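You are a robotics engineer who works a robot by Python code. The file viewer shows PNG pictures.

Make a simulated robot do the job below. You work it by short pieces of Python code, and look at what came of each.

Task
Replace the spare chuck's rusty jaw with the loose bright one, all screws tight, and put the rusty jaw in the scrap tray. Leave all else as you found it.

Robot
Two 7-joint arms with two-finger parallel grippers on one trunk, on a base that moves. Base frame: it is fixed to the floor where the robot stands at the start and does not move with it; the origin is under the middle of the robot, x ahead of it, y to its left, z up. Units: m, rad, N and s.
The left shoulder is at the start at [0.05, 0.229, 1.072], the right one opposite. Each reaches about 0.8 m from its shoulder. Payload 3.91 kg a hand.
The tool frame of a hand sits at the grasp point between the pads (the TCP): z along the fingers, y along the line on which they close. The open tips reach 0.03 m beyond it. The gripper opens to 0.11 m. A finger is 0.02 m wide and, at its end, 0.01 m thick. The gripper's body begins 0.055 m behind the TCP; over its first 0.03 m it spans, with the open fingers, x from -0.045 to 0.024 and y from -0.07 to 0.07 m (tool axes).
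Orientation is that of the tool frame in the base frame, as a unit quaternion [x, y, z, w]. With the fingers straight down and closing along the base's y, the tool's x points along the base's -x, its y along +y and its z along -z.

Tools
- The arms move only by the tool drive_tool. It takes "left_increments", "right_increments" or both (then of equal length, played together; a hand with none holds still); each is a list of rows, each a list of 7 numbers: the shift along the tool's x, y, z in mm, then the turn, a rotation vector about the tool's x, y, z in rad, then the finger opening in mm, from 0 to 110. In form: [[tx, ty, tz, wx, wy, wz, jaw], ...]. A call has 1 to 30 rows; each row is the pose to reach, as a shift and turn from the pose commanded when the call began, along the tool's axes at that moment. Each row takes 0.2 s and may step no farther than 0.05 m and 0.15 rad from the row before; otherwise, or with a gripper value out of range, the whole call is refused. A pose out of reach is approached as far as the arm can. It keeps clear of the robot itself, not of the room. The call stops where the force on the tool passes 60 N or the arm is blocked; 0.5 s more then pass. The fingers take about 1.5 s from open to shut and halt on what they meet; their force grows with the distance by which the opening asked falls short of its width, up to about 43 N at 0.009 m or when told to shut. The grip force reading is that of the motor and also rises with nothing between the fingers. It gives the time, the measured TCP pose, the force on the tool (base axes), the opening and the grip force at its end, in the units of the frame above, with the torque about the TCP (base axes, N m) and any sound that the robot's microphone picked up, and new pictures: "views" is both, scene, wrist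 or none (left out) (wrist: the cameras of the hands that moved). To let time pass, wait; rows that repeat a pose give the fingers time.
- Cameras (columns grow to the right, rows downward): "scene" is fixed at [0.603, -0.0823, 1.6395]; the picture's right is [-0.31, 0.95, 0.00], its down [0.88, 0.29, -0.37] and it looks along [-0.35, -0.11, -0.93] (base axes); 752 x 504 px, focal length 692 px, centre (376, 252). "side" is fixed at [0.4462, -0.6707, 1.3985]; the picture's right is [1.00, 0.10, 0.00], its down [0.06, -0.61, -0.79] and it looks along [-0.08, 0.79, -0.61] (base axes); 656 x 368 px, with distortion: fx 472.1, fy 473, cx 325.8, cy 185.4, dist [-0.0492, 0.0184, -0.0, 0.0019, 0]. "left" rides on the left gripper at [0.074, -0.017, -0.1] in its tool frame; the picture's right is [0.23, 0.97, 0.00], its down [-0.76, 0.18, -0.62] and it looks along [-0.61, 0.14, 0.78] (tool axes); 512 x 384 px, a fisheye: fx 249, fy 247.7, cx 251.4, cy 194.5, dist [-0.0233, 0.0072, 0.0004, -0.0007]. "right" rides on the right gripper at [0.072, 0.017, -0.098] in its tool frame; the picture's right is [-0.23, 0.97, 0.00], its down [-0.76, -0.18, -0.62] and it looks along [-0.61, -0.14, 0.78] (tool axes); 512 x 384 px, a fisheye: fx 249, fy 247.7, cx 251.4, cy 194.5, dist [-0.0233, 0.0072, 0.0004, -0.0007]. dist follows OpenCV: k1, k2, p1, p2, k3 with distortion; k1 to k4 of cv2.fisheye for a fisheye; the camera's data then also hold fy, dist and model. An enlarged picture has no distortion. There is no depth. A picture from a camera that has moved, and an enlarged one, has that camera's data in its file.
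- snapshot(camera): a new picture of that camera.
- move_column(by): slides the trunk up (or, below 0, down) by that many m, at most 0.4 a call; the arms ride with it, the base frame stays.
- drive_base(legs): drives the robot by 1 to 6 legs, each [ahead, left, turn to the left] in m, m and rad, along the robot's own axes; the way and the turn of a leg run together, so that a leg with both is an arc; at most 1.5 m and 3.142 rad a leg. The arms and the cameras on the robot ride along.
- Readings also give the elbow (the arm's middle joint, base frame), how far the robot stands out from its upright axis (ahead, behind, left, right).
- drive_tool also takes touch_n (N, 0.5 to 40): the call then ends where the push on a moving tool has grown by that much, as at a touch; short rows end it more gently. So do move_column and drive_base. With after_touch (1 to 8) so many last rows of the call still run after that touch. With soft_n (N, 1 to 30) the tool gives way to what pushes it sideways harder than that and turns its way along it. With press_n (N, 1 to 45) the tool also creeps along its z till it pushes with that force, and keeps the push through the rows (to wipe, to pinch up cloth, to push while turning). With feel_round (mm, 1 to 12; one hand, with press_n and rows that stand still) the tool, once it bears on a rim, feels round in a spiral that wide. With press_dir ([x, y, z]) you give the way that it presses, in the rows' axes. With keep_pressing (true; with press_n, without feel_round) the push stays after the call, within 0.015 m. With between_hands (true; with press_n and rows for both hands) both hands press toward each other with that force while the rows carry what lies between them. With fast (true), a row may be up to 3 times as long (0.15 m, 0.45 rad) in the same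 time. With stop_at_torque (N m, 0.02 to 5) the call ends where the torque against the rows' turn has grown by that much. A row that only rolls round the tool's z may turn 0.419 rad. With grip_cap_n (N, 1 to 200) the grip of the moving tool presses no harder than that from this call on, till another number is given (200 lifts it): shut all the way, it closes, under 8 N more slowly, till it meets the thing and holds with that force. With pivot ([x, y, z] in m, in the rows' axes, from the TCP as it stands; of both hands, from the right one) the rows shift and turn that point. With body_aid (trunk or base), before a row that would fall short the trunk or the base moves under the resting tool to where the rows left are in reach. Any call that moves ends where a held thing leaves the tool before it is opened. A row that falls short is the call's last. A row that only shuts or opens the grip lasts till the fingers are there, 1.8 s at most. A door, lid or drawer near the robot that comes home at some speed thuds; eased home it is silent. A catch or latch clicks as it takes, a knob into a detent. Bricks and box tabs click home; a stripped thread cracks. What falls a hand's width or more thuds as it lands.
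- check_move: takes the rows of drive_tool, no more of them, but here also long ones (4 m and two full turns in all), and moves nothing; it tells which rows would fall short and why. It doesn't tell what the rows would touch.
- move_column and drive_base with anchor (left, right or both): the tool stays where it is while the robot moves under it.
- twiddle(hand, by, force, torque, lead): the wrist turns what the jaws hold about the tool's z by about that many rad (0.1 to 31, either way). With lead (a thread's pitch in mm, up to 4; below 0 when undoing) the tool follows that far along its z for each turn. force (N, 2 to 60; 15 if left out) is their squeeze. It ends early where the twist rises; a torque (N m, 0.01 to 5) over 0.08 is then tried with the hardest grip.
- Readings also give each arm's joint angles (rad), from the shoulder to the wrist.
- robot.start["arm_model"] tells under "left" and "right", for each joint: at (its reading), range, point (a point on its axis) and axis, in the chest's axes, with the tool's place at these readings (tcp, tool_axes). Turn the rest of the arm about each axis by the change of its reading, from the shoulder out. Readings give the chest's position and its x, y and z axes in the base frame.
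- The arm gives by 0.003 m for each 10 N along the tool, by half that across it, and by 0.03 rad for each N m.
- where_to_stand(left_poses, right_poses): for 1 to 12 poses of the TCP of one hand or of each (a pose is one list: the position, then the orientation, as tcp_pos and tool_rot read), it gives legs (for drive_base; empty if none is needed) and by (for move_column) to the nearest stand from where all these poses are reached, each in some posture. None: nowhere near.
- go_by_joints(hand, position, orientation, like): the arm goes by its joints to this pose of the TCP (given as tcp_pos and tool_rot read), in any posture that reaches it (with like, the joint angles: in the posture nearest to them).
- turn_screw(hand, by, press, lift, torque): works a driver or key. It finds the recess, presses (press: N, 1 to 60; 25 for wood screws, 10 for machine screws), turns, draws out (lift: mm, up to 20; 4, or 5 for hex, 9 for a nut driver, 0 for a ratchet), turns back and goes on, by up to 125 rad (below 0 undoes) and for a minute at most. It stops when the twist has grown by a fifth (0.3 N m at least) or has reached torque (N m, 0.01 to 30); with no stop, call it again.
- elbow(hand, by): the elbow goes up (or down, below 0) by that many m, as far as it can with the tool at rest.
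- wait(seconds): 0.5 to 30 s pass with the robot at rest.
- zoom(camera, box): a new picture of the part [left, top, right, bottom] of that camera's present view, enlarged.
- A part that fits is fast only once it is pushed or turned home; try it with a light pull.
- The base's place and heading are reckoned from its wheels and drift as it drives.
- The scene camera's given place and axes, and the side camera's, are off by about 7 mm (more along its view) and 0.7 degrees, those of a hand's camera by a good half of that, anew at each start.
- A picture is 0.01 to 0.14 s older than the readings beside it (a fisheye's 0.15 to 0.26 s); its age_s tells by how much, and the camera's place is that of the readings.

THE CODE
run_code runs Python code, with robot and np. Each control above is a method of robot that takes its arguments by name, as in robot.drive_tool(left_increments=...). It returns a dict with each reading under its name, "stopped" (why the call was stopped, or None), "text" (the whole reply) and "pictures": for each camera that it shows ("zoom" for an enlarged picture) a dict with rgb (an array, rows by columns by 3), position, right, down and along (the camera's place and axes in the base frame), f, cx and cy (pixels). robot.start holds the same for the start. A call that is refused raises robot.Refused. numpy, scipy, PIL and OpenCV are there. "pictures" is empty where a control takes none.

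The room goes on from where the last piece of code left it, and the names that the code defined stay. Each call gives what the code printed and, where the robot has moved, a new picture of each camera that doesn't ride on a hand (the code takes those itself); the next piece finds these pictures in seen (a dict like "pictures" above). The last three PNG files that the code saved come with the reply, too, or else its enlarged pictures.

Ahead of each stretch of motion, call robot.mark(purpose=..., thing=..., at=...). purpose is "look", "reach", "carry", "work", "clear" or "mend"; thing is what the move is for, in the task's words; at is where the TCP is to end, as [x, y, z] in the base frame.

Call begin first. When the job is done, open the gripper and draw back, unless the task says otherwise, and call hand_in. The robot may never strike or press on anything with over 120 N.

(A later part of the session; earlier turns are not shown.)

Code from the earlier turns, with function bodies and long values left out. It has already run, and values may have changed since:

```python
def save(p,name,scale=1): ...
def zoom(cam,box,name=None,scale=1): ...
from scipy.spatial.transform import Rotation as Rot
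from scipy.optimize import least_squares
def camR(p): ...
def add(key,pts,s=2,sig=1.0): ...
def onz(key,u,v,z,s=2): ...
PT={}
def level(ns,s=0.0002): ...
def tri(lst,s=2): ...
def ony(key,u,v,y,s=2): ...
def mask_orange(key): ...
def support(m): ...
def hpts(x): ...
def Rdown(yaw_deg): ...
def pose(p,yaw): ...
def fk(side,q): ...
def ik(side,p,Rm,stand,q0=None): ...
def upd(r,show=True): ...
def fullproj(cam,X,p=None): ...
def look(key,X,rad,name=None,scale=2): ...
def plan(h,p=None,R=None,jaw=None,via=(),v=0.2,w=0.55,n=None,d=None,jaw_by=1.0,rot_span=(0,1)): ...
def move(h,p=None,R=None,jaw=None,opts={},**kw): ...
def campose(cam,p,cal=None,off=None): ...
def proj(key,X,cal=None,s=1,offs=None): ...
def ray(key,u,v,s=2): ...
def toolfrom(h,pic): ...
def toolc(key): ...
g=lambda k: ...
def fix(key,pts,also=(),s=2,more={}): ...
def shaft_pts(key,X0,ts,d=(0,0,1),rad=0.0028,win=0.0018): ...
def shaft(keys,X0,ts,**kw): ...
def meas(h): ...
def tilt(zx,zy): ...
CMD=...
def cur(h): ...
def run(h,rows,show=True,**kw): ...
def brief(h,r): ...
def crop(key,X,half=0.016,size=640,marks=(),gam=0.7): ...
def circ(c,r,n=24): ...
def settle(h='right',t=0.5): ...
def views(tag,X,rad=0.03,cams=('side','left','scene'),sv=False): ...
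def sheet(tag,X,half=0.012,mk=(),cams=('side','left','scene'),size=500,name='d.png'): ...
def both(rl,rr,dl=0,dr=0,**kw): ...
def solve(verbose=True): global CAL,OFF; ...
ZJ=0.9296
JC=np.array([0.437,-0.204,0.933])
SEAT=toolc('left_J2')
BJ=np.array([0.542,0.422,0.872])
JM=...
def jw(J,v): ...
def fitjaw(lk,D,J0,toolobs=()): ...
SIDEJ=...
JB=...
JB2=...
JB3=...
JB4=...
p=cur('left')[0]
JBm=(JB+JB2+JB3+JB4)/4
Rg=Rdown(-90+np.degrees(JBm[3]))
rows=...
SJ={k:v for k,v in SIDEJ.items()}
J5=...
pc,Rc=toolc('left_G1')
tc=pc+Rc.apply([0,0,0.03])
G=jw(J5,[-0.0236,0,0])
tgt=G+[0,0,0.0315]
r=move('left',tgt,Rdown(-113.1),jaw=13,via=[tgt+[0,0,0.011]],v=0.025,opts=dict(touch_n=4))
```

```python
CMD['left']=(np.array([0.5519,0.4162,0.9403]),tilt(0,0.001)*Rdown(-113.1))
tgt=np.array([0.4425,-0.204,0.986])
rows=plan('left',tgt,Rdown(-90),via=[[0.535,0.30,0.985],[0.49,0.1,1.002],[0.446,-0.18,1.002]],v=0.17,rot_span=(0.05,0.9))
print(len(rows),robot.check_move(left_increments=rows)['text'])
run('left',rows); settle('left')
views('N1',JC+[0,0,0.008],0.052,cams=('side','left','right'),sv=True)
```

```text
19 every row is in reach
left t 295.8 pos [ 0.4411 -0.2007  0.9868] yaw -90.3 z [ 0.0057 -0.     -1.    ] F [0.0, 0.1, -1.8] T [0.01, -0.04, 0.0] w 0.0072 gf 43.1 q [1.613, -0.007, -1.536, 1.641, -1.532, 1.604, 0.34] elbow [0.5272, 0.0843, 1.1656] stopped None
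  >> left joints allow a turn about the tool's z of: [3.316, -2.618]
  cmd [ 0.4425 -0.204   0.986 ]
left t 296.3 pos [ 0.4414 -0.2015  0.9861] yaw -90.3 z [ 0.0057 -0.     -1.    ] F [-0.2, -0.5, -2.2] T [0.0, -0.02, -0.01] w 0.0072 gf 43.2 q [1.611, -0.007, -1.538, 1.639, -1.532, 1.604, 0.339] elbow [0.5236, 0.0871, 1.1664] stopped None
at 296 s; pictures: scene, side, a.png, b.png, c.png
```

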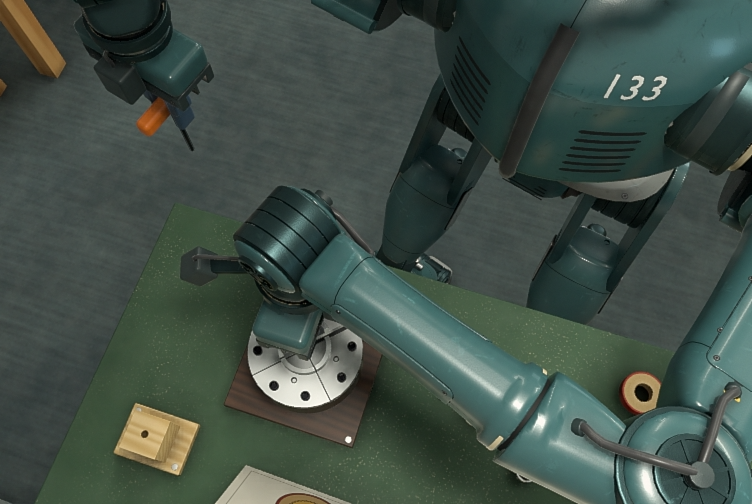

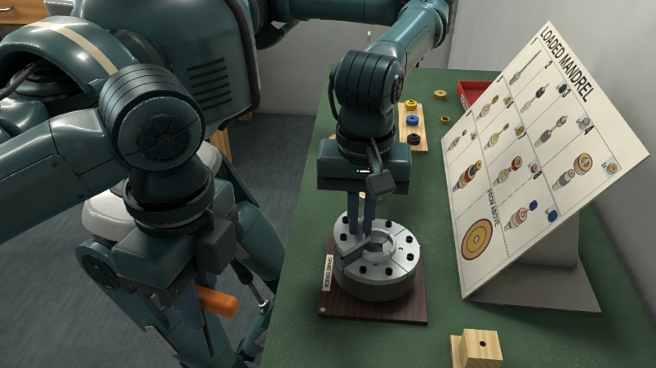

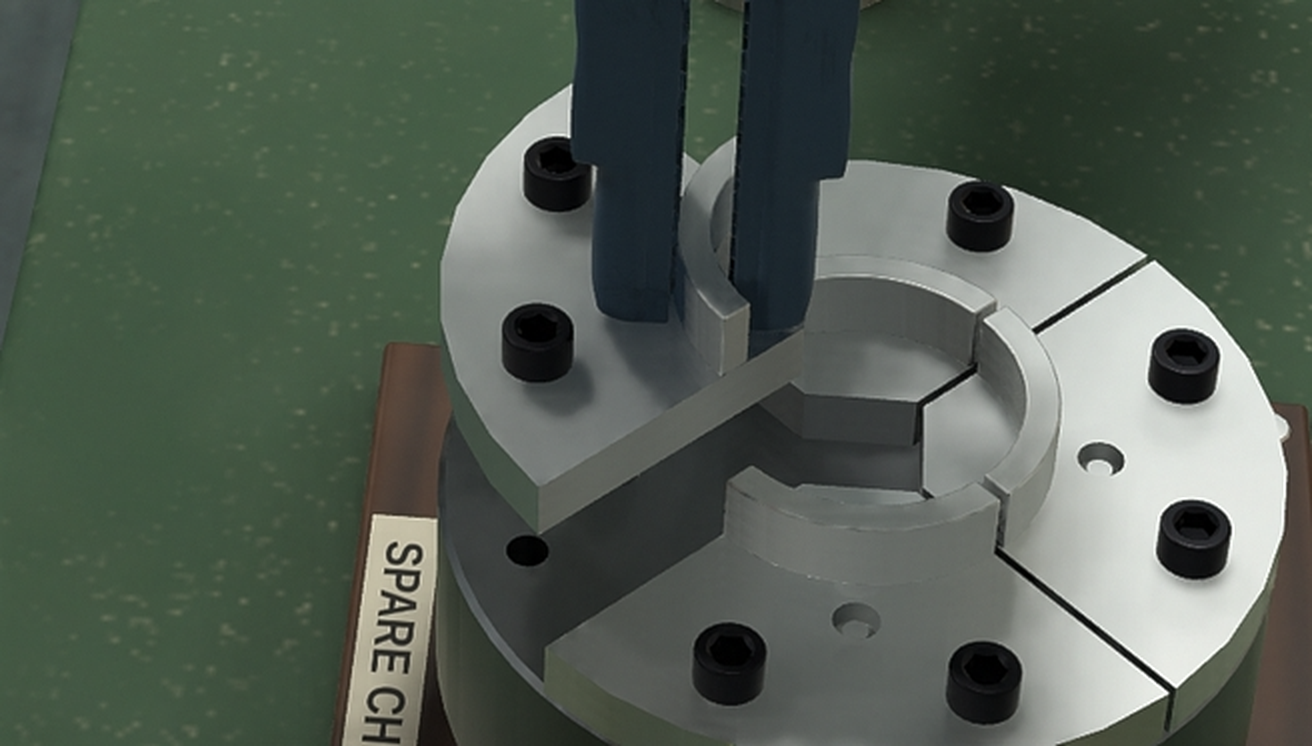

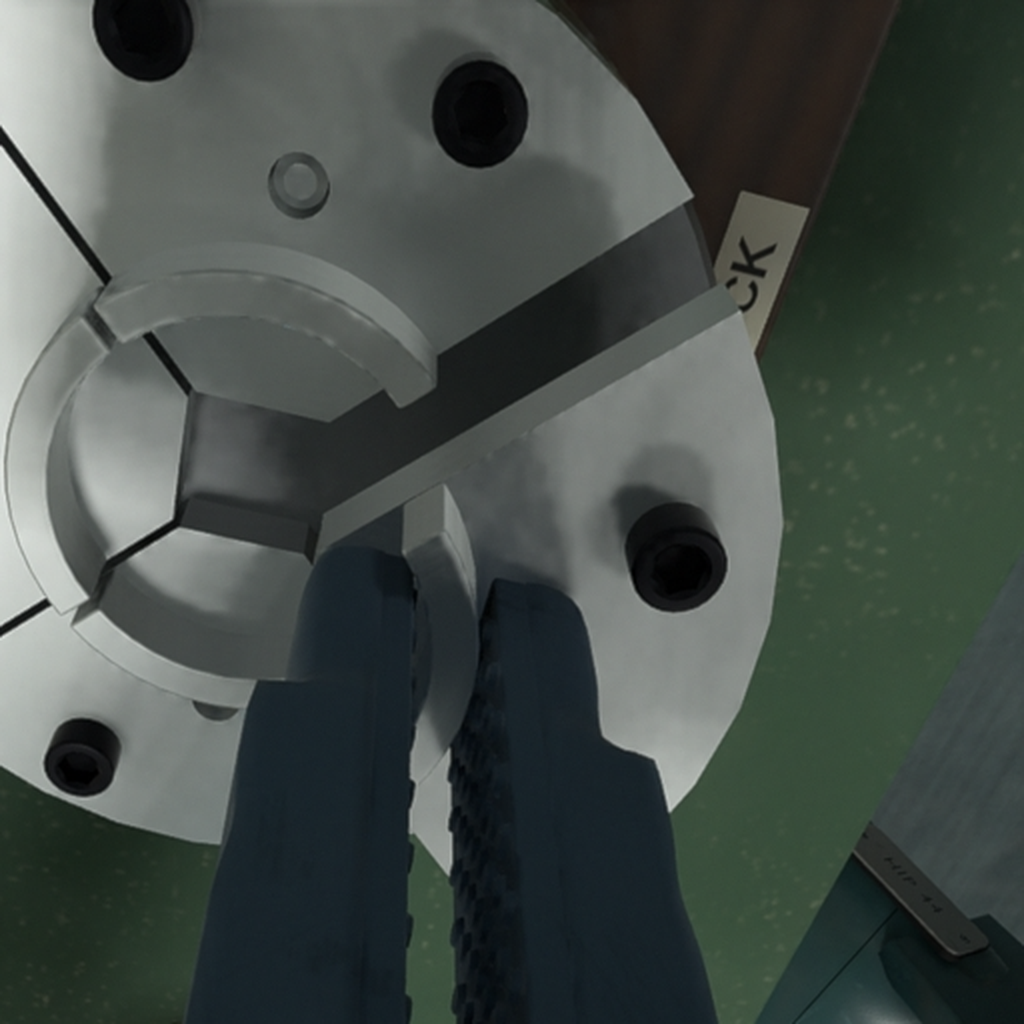

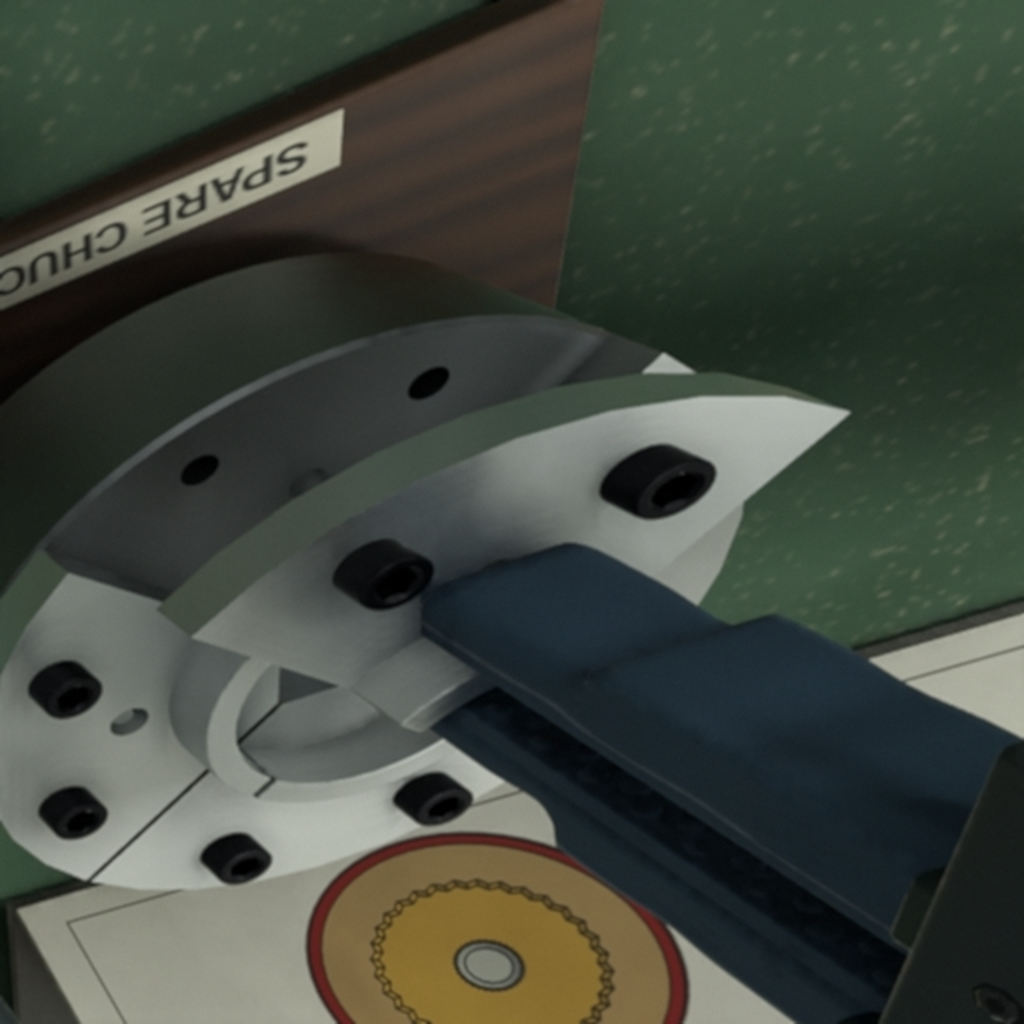

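```python
PT['hA']=np.array([0.4209,-0.2209,0.9215]);PT['hB']=np.array([0.4209,-0.187,0.9215])
JM['sA']=JM['h1']+[0,0,0.0055];JM['sB']=JM['h2']+[0,0,0.0055]
fix('left_N1',dict(nmo=(694,196),rmo=(437,385),rmi=(400,408),pmy=(299,185),H=(480,113),G=(143,27),D=(80,768),sqpp=(178,525),npi=(307,555)))
fix('right_N1',dict(npo=(663,352),nmo=(67,573),H=(72,696),G=(80,820),F=(245,866),E=(447,805),pmy=(129,720),gpm=(88,882),hA=(200,469),hB=(429,382)))
C0=np.array([0.4667,-0.20398,ZJ-0.0001])
def jw6(x,v): return x[:3]+Rot.from_rotvec(x[3:6]).apply(v)
def fit6(D,x0):
    f=lambda x:np.concatenate([((proj(k,jw6(x,np.array([JM[n] for n in P])))-np.array(list(P.values()))/2)/np.array([[2.5] if n[0]=='s' else [1] for n in P])).ravel() for k,P in D.items()])
    r=least_squares(f,x0,x_scale=.001); x=r.x; print('rot deg',np.degrees(x[3:]),'res',r.fun.round(1))
    for n in('hp','h1','h2'): print(n,((jw6(x,JM[n]-[0,0,.008])-(C0+JM[n]-[0,0,.008]))*1000).round(2))
    return x
X6=fit6({'side_N1':dict(om=(540,486),omb=(538,534),rom=(722,317),rim=(749,304),im=(803,329),imb=(802,376),sA=(538,327),sB=(558,160)),
'left_N1':dict(om=(740,309),omb=(724,283),rom=(444,531),rim=(403,554),imb=(323,513),sA=(677,571)),
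'right_N1':dict(om=(193,637),omb=(158,608),op=(851,412),rom=(404,726),sA=(399,580),sB=(678,488))},np.r_[C0+[0,0,.025],0,0,0])
pc,Rc=toolc('left_N1'); print(pc,Rc.as_matrix()[:,2])
INH=(Rc.inv().apply(X6[:3]-pc),Rc.inv()*Rot.from_rotvec(X6[3:]))
```

```text
fix left_N1 [-0.0004 -0.0014  0.0006 -0.0007 -0.0002 -0.0006] res [-0.1 -0.8 -0.5  0.9  0.4 -0.1 -0.2  0.4  0.5  0.7  0.3 -0.7  0.4  0.6 -0.4 -0.5 -0.4 -0.8]
fix right_N1 [ 0.0013  0.0001  0.0002  0.001   0.0006 -0.0026] res [-0.5 -0.5 -1.  -1.3 -0.2  0.3 -0.   0.  -0.1 -0.2 -1.1  0.3 -0.1  0.7  0.7 -0.8  0.7  1.   1.5  0.5]
rot deg [-0.2023 -0.5304 -0.9099] res [-0.2  0.4  0.4 -2.4  1.6  1.3  0.3  0.2  1.4 -0.3  0.4 -2.8 -1.1 -0.4 -1.1 -0.2  0.2  1.   0.5  1.1 -0.1 -1.2  0.7 -1.2 -0.5  1.8  1.7  1.1 -1.1
 -0.2  0.3  1.8 -1.1 -0.6 -2.5 -1.2  0.2 -0.7 -0.4 -1.1]
hp [ 0.07  2.55 26.87]
h1 [-0.2   2.74 26.82]
h2 [ 0.34  2.73 26.7 ]
[ 0.4431 -0.2015  0.9876] [ 0.0065 -0.0018 -1.    ]
at 296 s; pictures: none, as the robot has not moved
```

```python
def jaw_target(X6,pc,dz,off=(0,0,0)):
    dR=Rot.from_rotvec(X6[3:]).inv(); return C0+[0,0,dz]+np.array(off)+dR.apply(pc-X6[:3]),dR
CMD['left']=(pc,tilt(0.005,-0.001)*Rdown(-90.3))
tgt,dR=jaw_target(X6,pc,0.0085)
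r=move('left',tgt,dR*CMD['left'][1],via=[tgt+[-0.0005,0,0.012]],v=0.015,rot_span=(0,0.4),opts=dict(touch_n=3)); settle('left')
views('N2',JC+[0,0,0.002],0.052,cams=('side','left','right'),sv=True)
```

```text
left t 297.9 pos [ 0.4439 -0.203   0.9676] yaw -89.4 z [-0.0056 -0.0029 -1.    ] F [-0.7, -0.7, -2.6] T [0.03, -0.05, 0.02] w 0.0072 gf 43.1 q [1.58, -0.01, -1.564, 1.63, -1.56, 1.573, 0.349] elbow [0.5242, 0.0855, 1.1543] stopped None
  >> left joints allow a turn about the tool's z of: [3.316, -2.618]
  cmd [ 0.4434 -0.2041  0.9692]
left t 298.4 pos [ 0.4438 -0.2029  0.9677] yaw -89.4 z [-0.0056 -0.0029 -1.    ] F [-0.3, -0.1, -1.9] T [-0.01, -0.01, -0.02] w 0.0072 gf 43.0 q [1.58, -0.01, -1.564, 1.63, -1.56, 1.573, 0.349] elbow [0.5242, 0.0855, 1.1543] stopped None
at 298 s; pictures: scene, side, a.png, b.png, c.png
```

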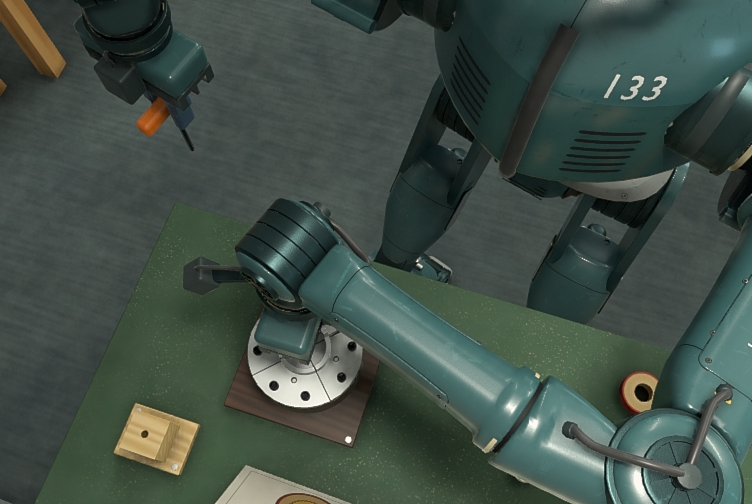

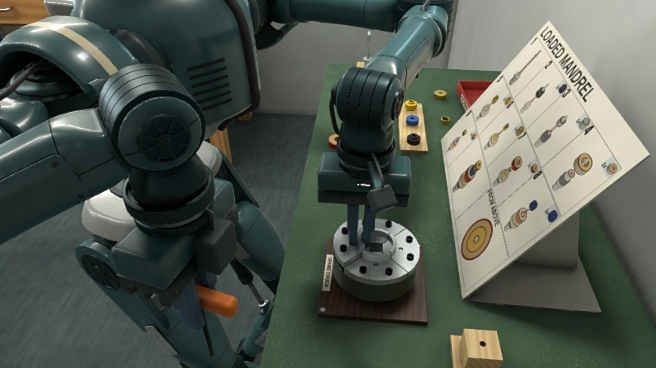

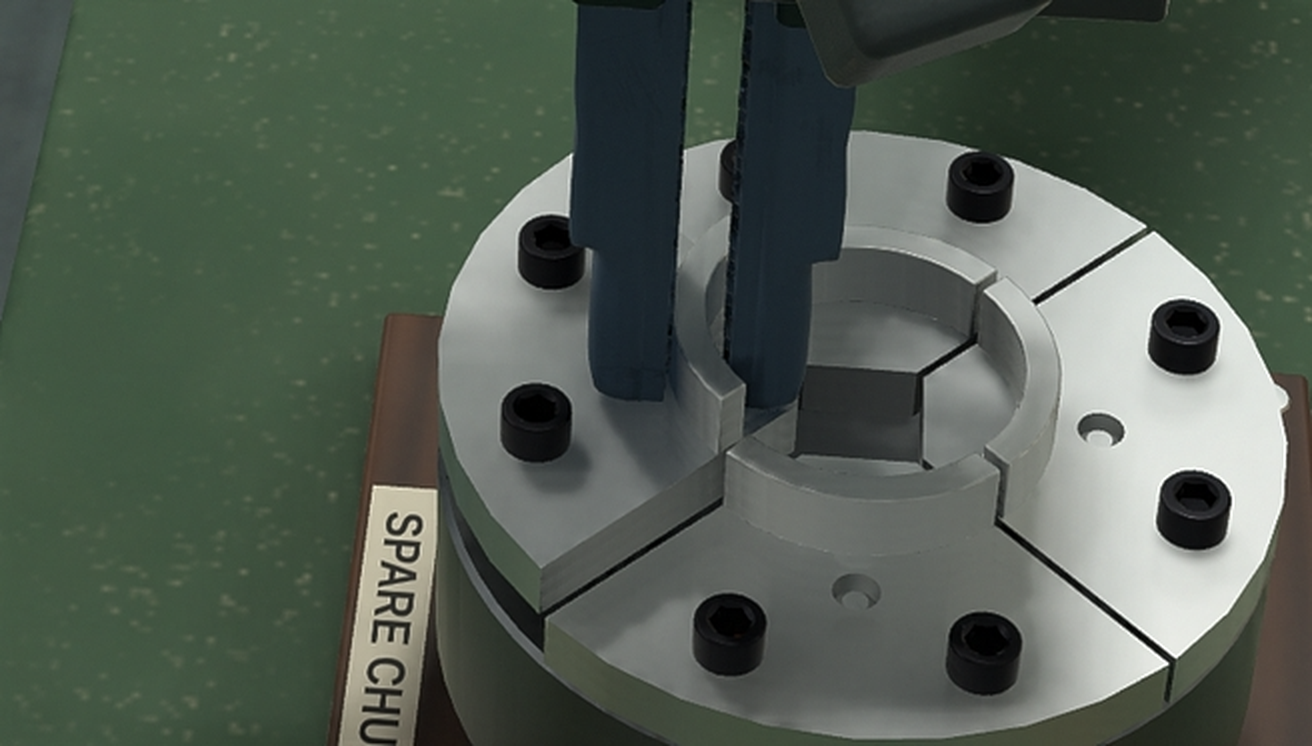

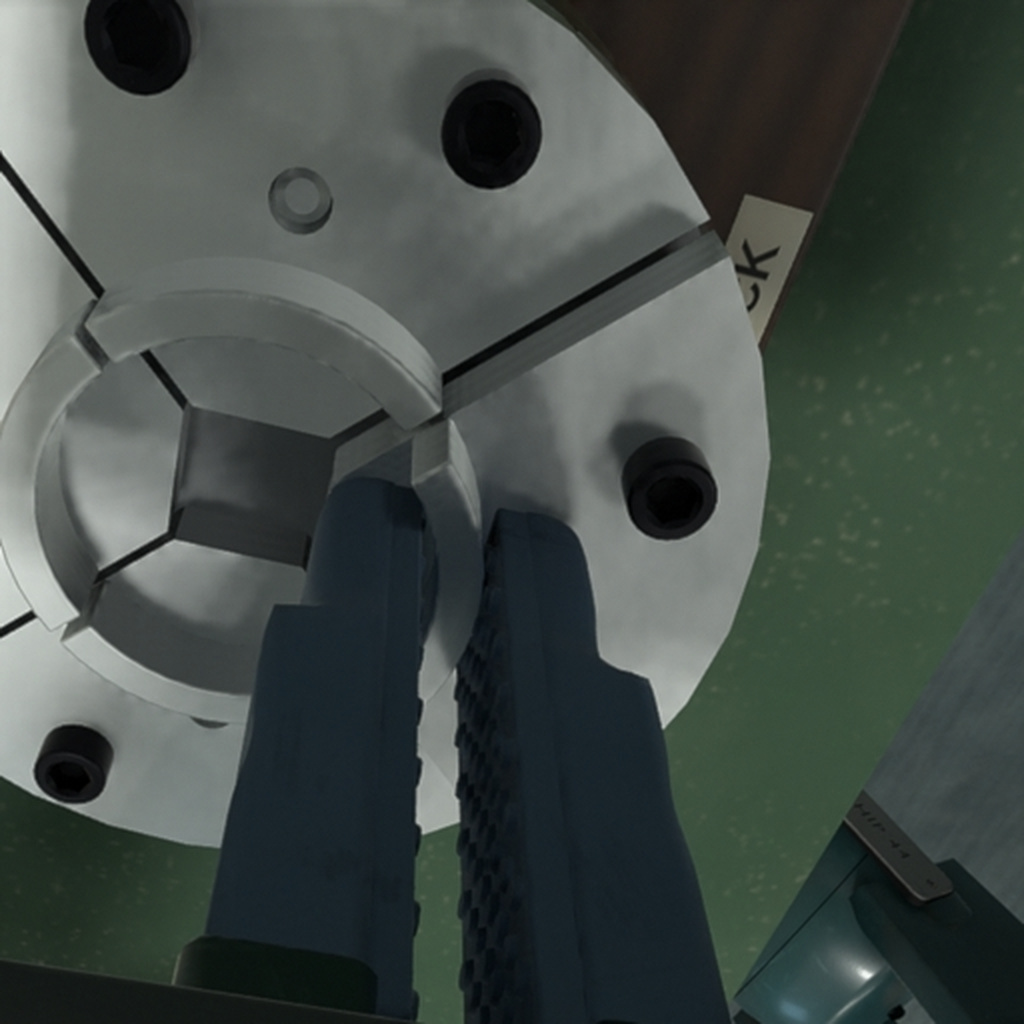

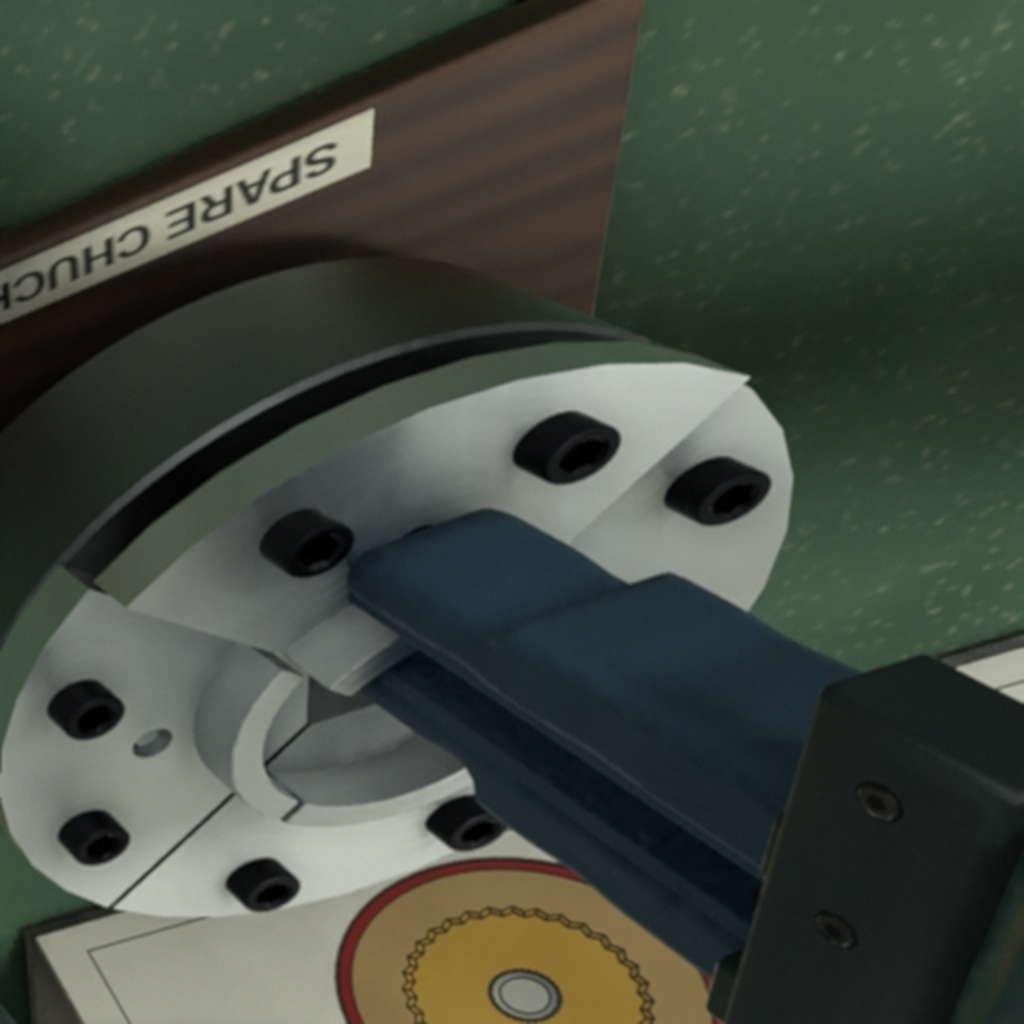

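```python
fix('left_N2',dict(nmo=(710,219),rmo=(441,409),rmi=(404,431),pmy=(300,201),H=(491,134),G=(137,37),D=(70,777),sqpp=(172,539),npi=(305,567)))
fix('right_N2',dict(nmo=(88,591),H=(94,717),G=(102,845),F=(272,891),E=(481,831),C=(739,497),pmy=(152,742),gpm=(108,909)))
X6=fit6({'side_N2':dict(om=(541,569),omb=(539,615),rom=(720,398),rim=(745,384),im=(797,405),imb=(795,452),sA=(536,407),sB=(552,238)),
'left_N2':dict(om=(728,255),omb=(712,230),rom=(448,465),rim=(411,487),imb=(335,449),sA=(671,501)),
'right_N2':dict(om=(127,607),omb=(94,581),op=(750,377),rom=(331,688),sA=(321,549),sB=(585,453))},np.r_[C0+[0,0,.008],0,0,0])
pc,Rc=toolc('left_N2'); print(pc,Rc.as_matrix()[:,2])
Xh=np.r_[pc+Rc.apply(INH[0]),(Rc*INH[1]).as_rotvec()]; print(np.degrees(Xh[3:]),(jw6(Xh,JM['hp']-[0,0,.008])-(C0+JM['hp']-[0,0,.008]))*1000)
```

```text
fix left_N2 [-0.0003 -0.0018  0.0002 -0.0011 -0.0003  0.0005] res [-0.  -1.3 -0.   1.  -0.1  0.3 -0.1  0.2  0.5  0.3  0.2  0.1  0.5  0.4 -0.4 -1.2 -0.6  0.1]
fix right_N2 [ 0.0011  0.0003 -0.0009 -0.0016 -0.0023 -0.0006] res [-0.1 -2.  -0.1  0.4 -0.1  0.3  0.2  1.1 -0.5  0.2 -0.9 -0.1  0.5  0.8  1.5 -0.5]
rot deg [-0.6361 -0.6617  0.1459] res [ 0.1  0.   0.7 -2.4  0.4  1.2 -0.3  0.4  1.   0.7  0.7 -2.4 -1.1  0.2 -1.2  0.5 -0.3  0.3  0.2  0.3  0.7 -1.7  0.7 -1.8 -0.7  0.3  1.   0.8 -0.1
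 -0.2  1.7  1.3 -0.2 -1.1 -0.5 -0.3  0.4 -1.1 -0.2 -1.2]
hp [0.14 0.16 7.91]
h1 [0.19 0.13 7.96]
h2 [0.1  0.13 7.58]
[ 0.4433 -0.2037  0.9691] [-0.0011 -0.0044 -1.    ]
[-0.3533 -0.0946  0.0949] [-0.0886  0.1153  8.3666]
at 298 s; pictures: none, as the robot has not moved
```

```python
r=move('left',d=(0,-0.0001,-0.012),v=0.008,opts=dict(touch_n=7)); 
views('N3',JC,0.045,cams=('side','left','right'),sv=True)
```

```text
left t 299.9 pos [ 0.4434 -0.204   0.966 ] yaw -89.4 z [-0.0028 -0.0028 -1.    ] F [0.8, 1.0, 1.0] T [0.03, -0.01, 0.0] w 0.0072 gf 43.0 q [1.576, -0.012, -1.569, 1.627, -1.564, 1.569, 0.349] elbow [0.521, 0.084, 1.1564] stopped stopped in row 5 (left hand): the force on the tool changed by as much as was asked; the commanded pose now lies on the row's line, as far along as the tool got
  >> left joints allow a turn about the tool's z of: [3.316, -2.618] | stopped in row 5 (left hand): the force on the tool changed by as much as was asked; the commanded pose now lies on the row's line, as far along as the tool got
  cmd [ 0.4434 -0.204   0.966 ]
at 300 s; pictures: scene, side, a.png, b.png, c.png
```

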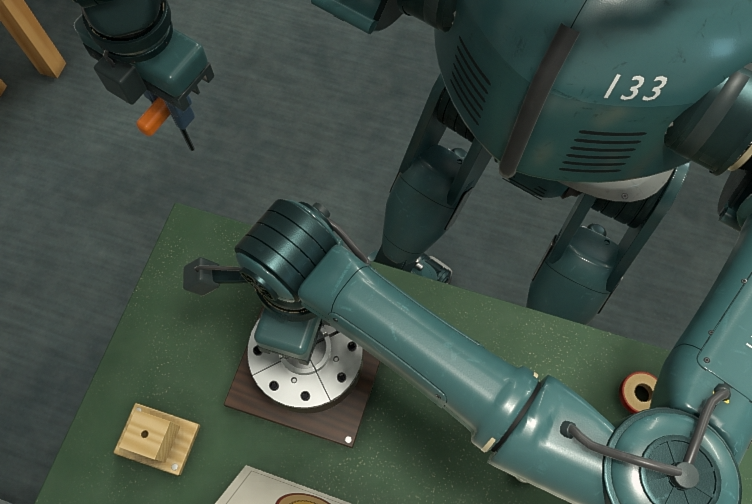

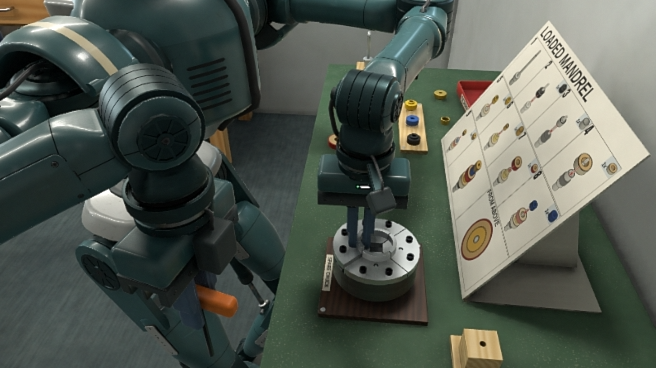

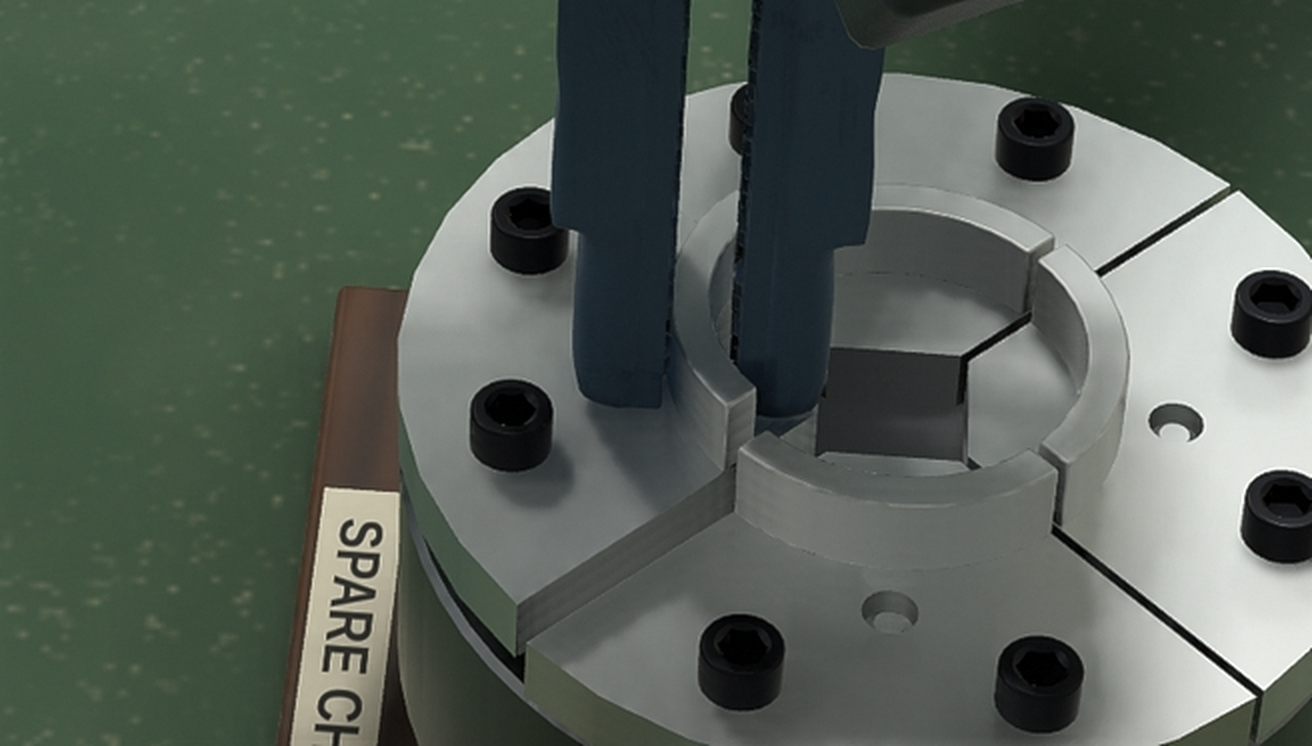

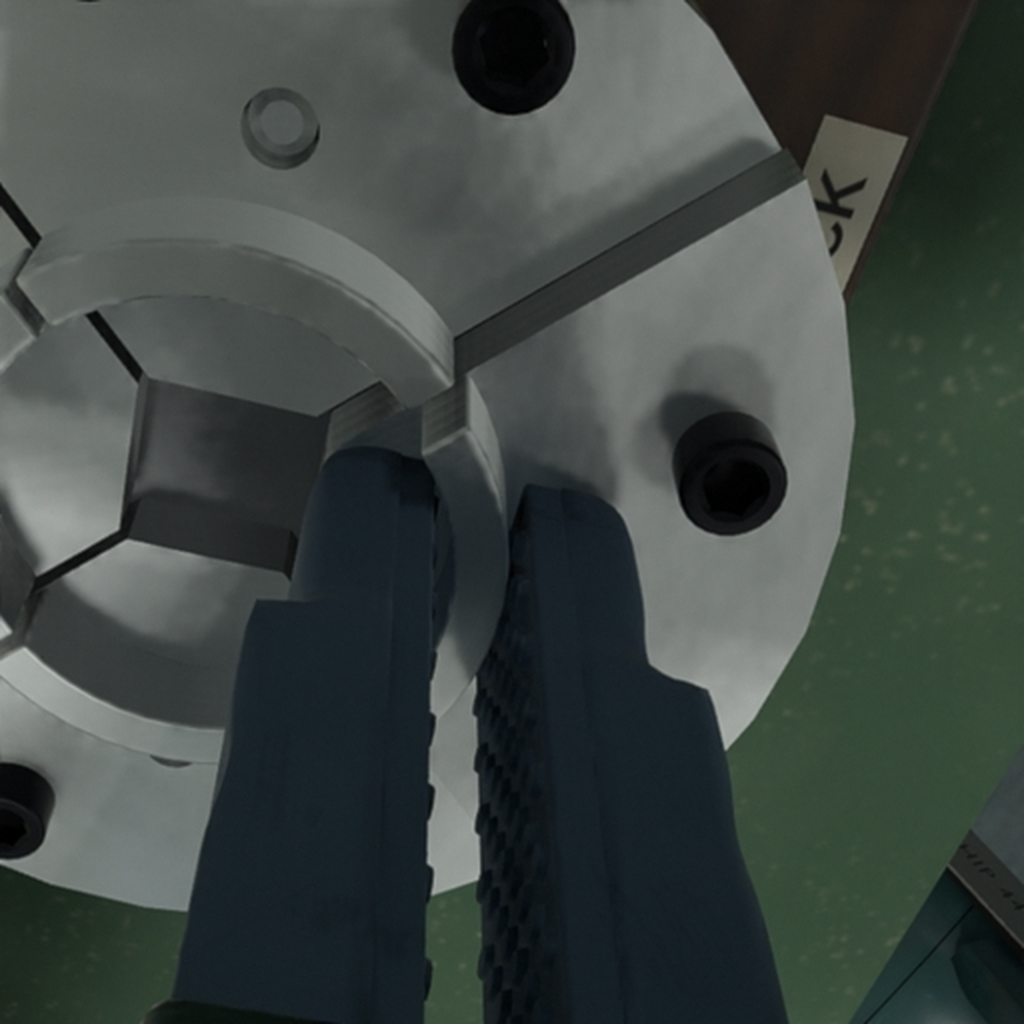

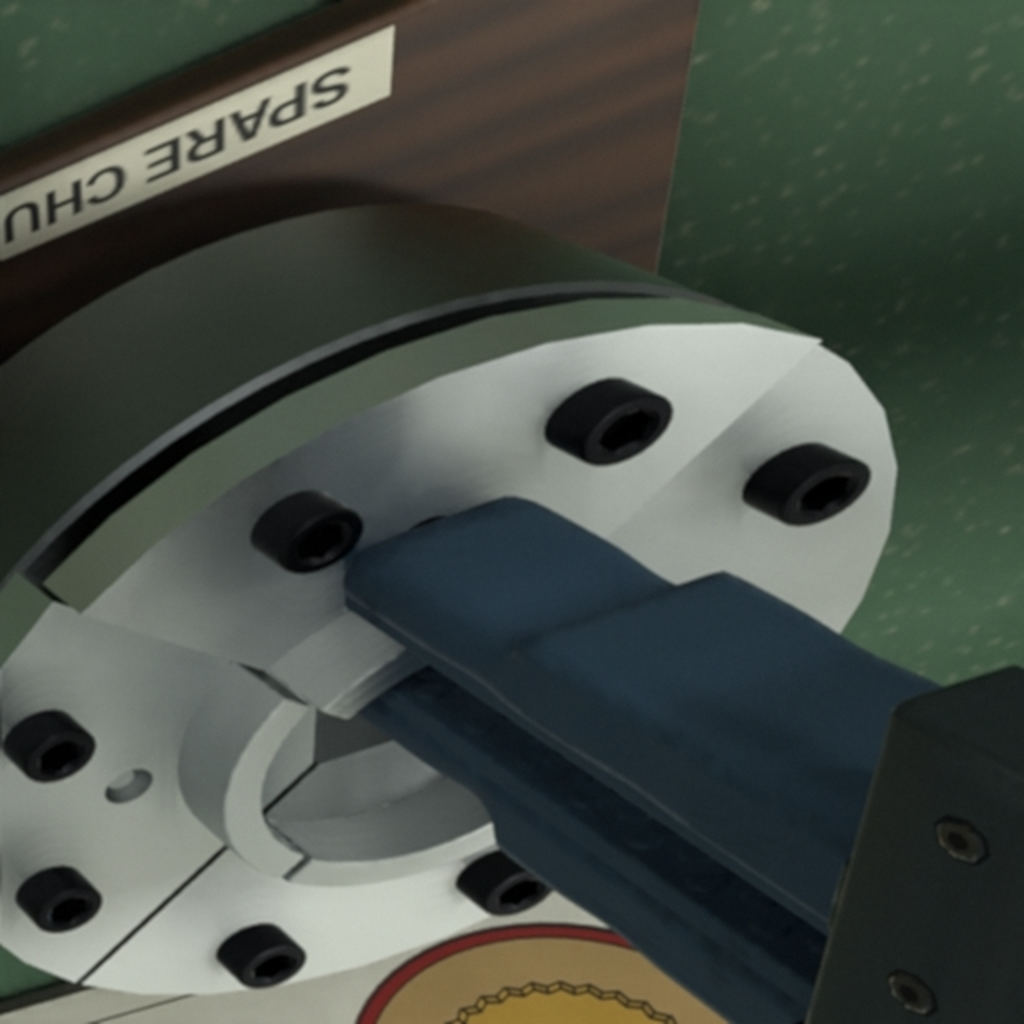

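```python
fix('left_N3',dict(nmo=(785,150),rmo=(453,384),rmi=(409,410),pmy=(280,128),H=(513,50),sqpp=(128,537),npi=(288,573)))
fix('right_N3',dict(nmo=(55,602),H=(59,754),G=(69,908),F=(272,964),E=(520,890),C=(827,492),pmy=(128,785),gpm=(77,986)))
X6=fit6({'side_N3':dict(om=(519,604),omb=(516,654),rom=(727,406),rim=(755,391)),
'left_N3':dict(om=(804,180),rom=(468,428),rim=(422,455)),
'right_N3':dict(om=(80,611),omb=(43,584),op=(822,339),rom=(328,712))},np.r_[C0+[0,0,.008],0,0,0])
pc,Rc=toolc('left_N3'); print(pc,Rc.as_matrix()[:,2])
Xh=np.r_[pc+Rc.apply(INH[0]),(Rc*INH[1]).as_rotvec()]; print(np.degrees(Xh[3:]),(jw6(Xh,JM['hp']-[0,0,.008])-(C0+JM['hp']-[0,0,.008]))*1000)
print('A',tri([('side_N3',511,408),('left_N3',733,489),('right_N3',323,541)]),'B',tri([('side_N3',529,213),('right_N3',630,428)]))
print('om',tri([('side_N3',519,604),('left_N3',804,180),('right_N3',80,611)]))
print('rusty om at start',tri([('side_J1',519,638),('left_J1',769,157),('right_J1',60,597)]))
print('pin',tri([('scene_seat',775,479),('left_J1',538,544),('left_A7',509,472)]), 'hA',tri([('scene_seat',664,342),('side_N1',527,550),('right_N1',200,469)]),'hB',tri([('scene_seat',976,439),('right_N1',429,382)]))
```

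```text
fix left_N3 [ 0.0012 -0.0011 -0.0003 -0.0005 -0.0016 -0.0011] res [-1.1 -1.2  0.4  0.9 -0.2  0.3  0.5  0.9  1.2 -0.3 -1.  -0.6 -0.1 -0.1]
fix right_N3 [ 0.0005 -0.0008 -0.0004 -0.0001 -0.0018  0.0004] res [-1.4 -1.3  0.2  0.8 -0.2  0.2 -0.   0.5 -0.2  0.7 -0.2  0.1  0.9  0.7  1.1 -1.6]
rot deg [-0.0534 -0.6505  0.2658] res [-0.4  1.   0.7 -0.4  0.3  0.8 -0.  -0.9 -0.6 -0.2  0.4  0.4  1.1  0.1  1.   0.9  2.6  0.9 -0.1  0.4 -2.6 -1.4]
hp [-0.2  -0.29  5.5 ]
h1 [-0.12 -0.35  5.38]
h2 [-0.27 -0.35  5.35]
[ 0.4431 -0.2044  0.9665] [ 0.0006 -0.0021 -1.    ]
[-0.2195 -0.1935  0.013 ] [-0.203  -0.5431  5.8085]
A (array([ 0.4213, -0.2204,  0.9408]), array([0.1 , 0.08, 0.04])) B (array([ 0.4211, -0.1868,  0.9407]), array([0.03, 0.03]))
om (array([ 0.4238, -0.2459,  0.9348]), array([0.3 , 0.07, 0.26]))
rusty om at start (array([ 0.424 , -0.2457,  0.9295]), array([0.29, 0.26, 0.12]))
pin (array([ 0.4329, -0.204 ,  0.9277]), array([0.07, 0.06, 0.05])) hA (array([ 0.4209, -0.2209,  0.9208]), array([0.05, 0.08, 0.12])) hB (array([ 0.421 , -0.187 ,  0.9209]), array([0.01, 0.01]))
at 300 s; pictures: none, as the robot has not moved
```

```python
CMD['left']=(pc,tilt(-0.001,-0.002)*Rdown(-89.4))
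robot.mark(purpose='work',thing="bright jaw",at=SEAT[0].tolist())
dl=np.array([0.0003,0.0005,0]); R0=CMD['left'][1]
rows=[list(R0.inv().apply(dl*a+[0,0,-z/1000])*1000)+[0,0,0,0] for a,z in[(0.6,0),(1,0.3),(1,1.5),(1,3),(1,4.5),(1,6),(1,7.5),(1,9)]]
r=run('left',rows,touch_n=8)
views('N4',JC,0.045,cams=('side','left','right'),sv=True)
```

```text
left t 302.4 pos [ 0.4437 -0.2046  0.9599] yaw -89.4 z [-0.0014  0.0014 -1.    ] F [0.1, 0.3, 0.4] T [0.08, 0.03, -0.06] w 0.0072 gf 42.9 q [1.567, -0.014, -1.58, 1.623, -1.573, 1.564, 0.347] elbow [0.5238, 0.0857, 1.1516] stopped stopped in row 8 (left hand): the force on the tool changed by as much as was asked; the commanded pose now lies on the row's line, as far along as the tool got
  >> left joints allow a turn about the tool's z of: [3.316, -2.618] | stopped in row 8 (left hand): the force on the tool changed by as much as was asked; the commanded pose now lies on the row's line, as far along as the tool got
  cmd [ 0.4437 -0.2046  0.9599]
at 302 s; pictures: scene, side, a.png, b.png, c.png
```

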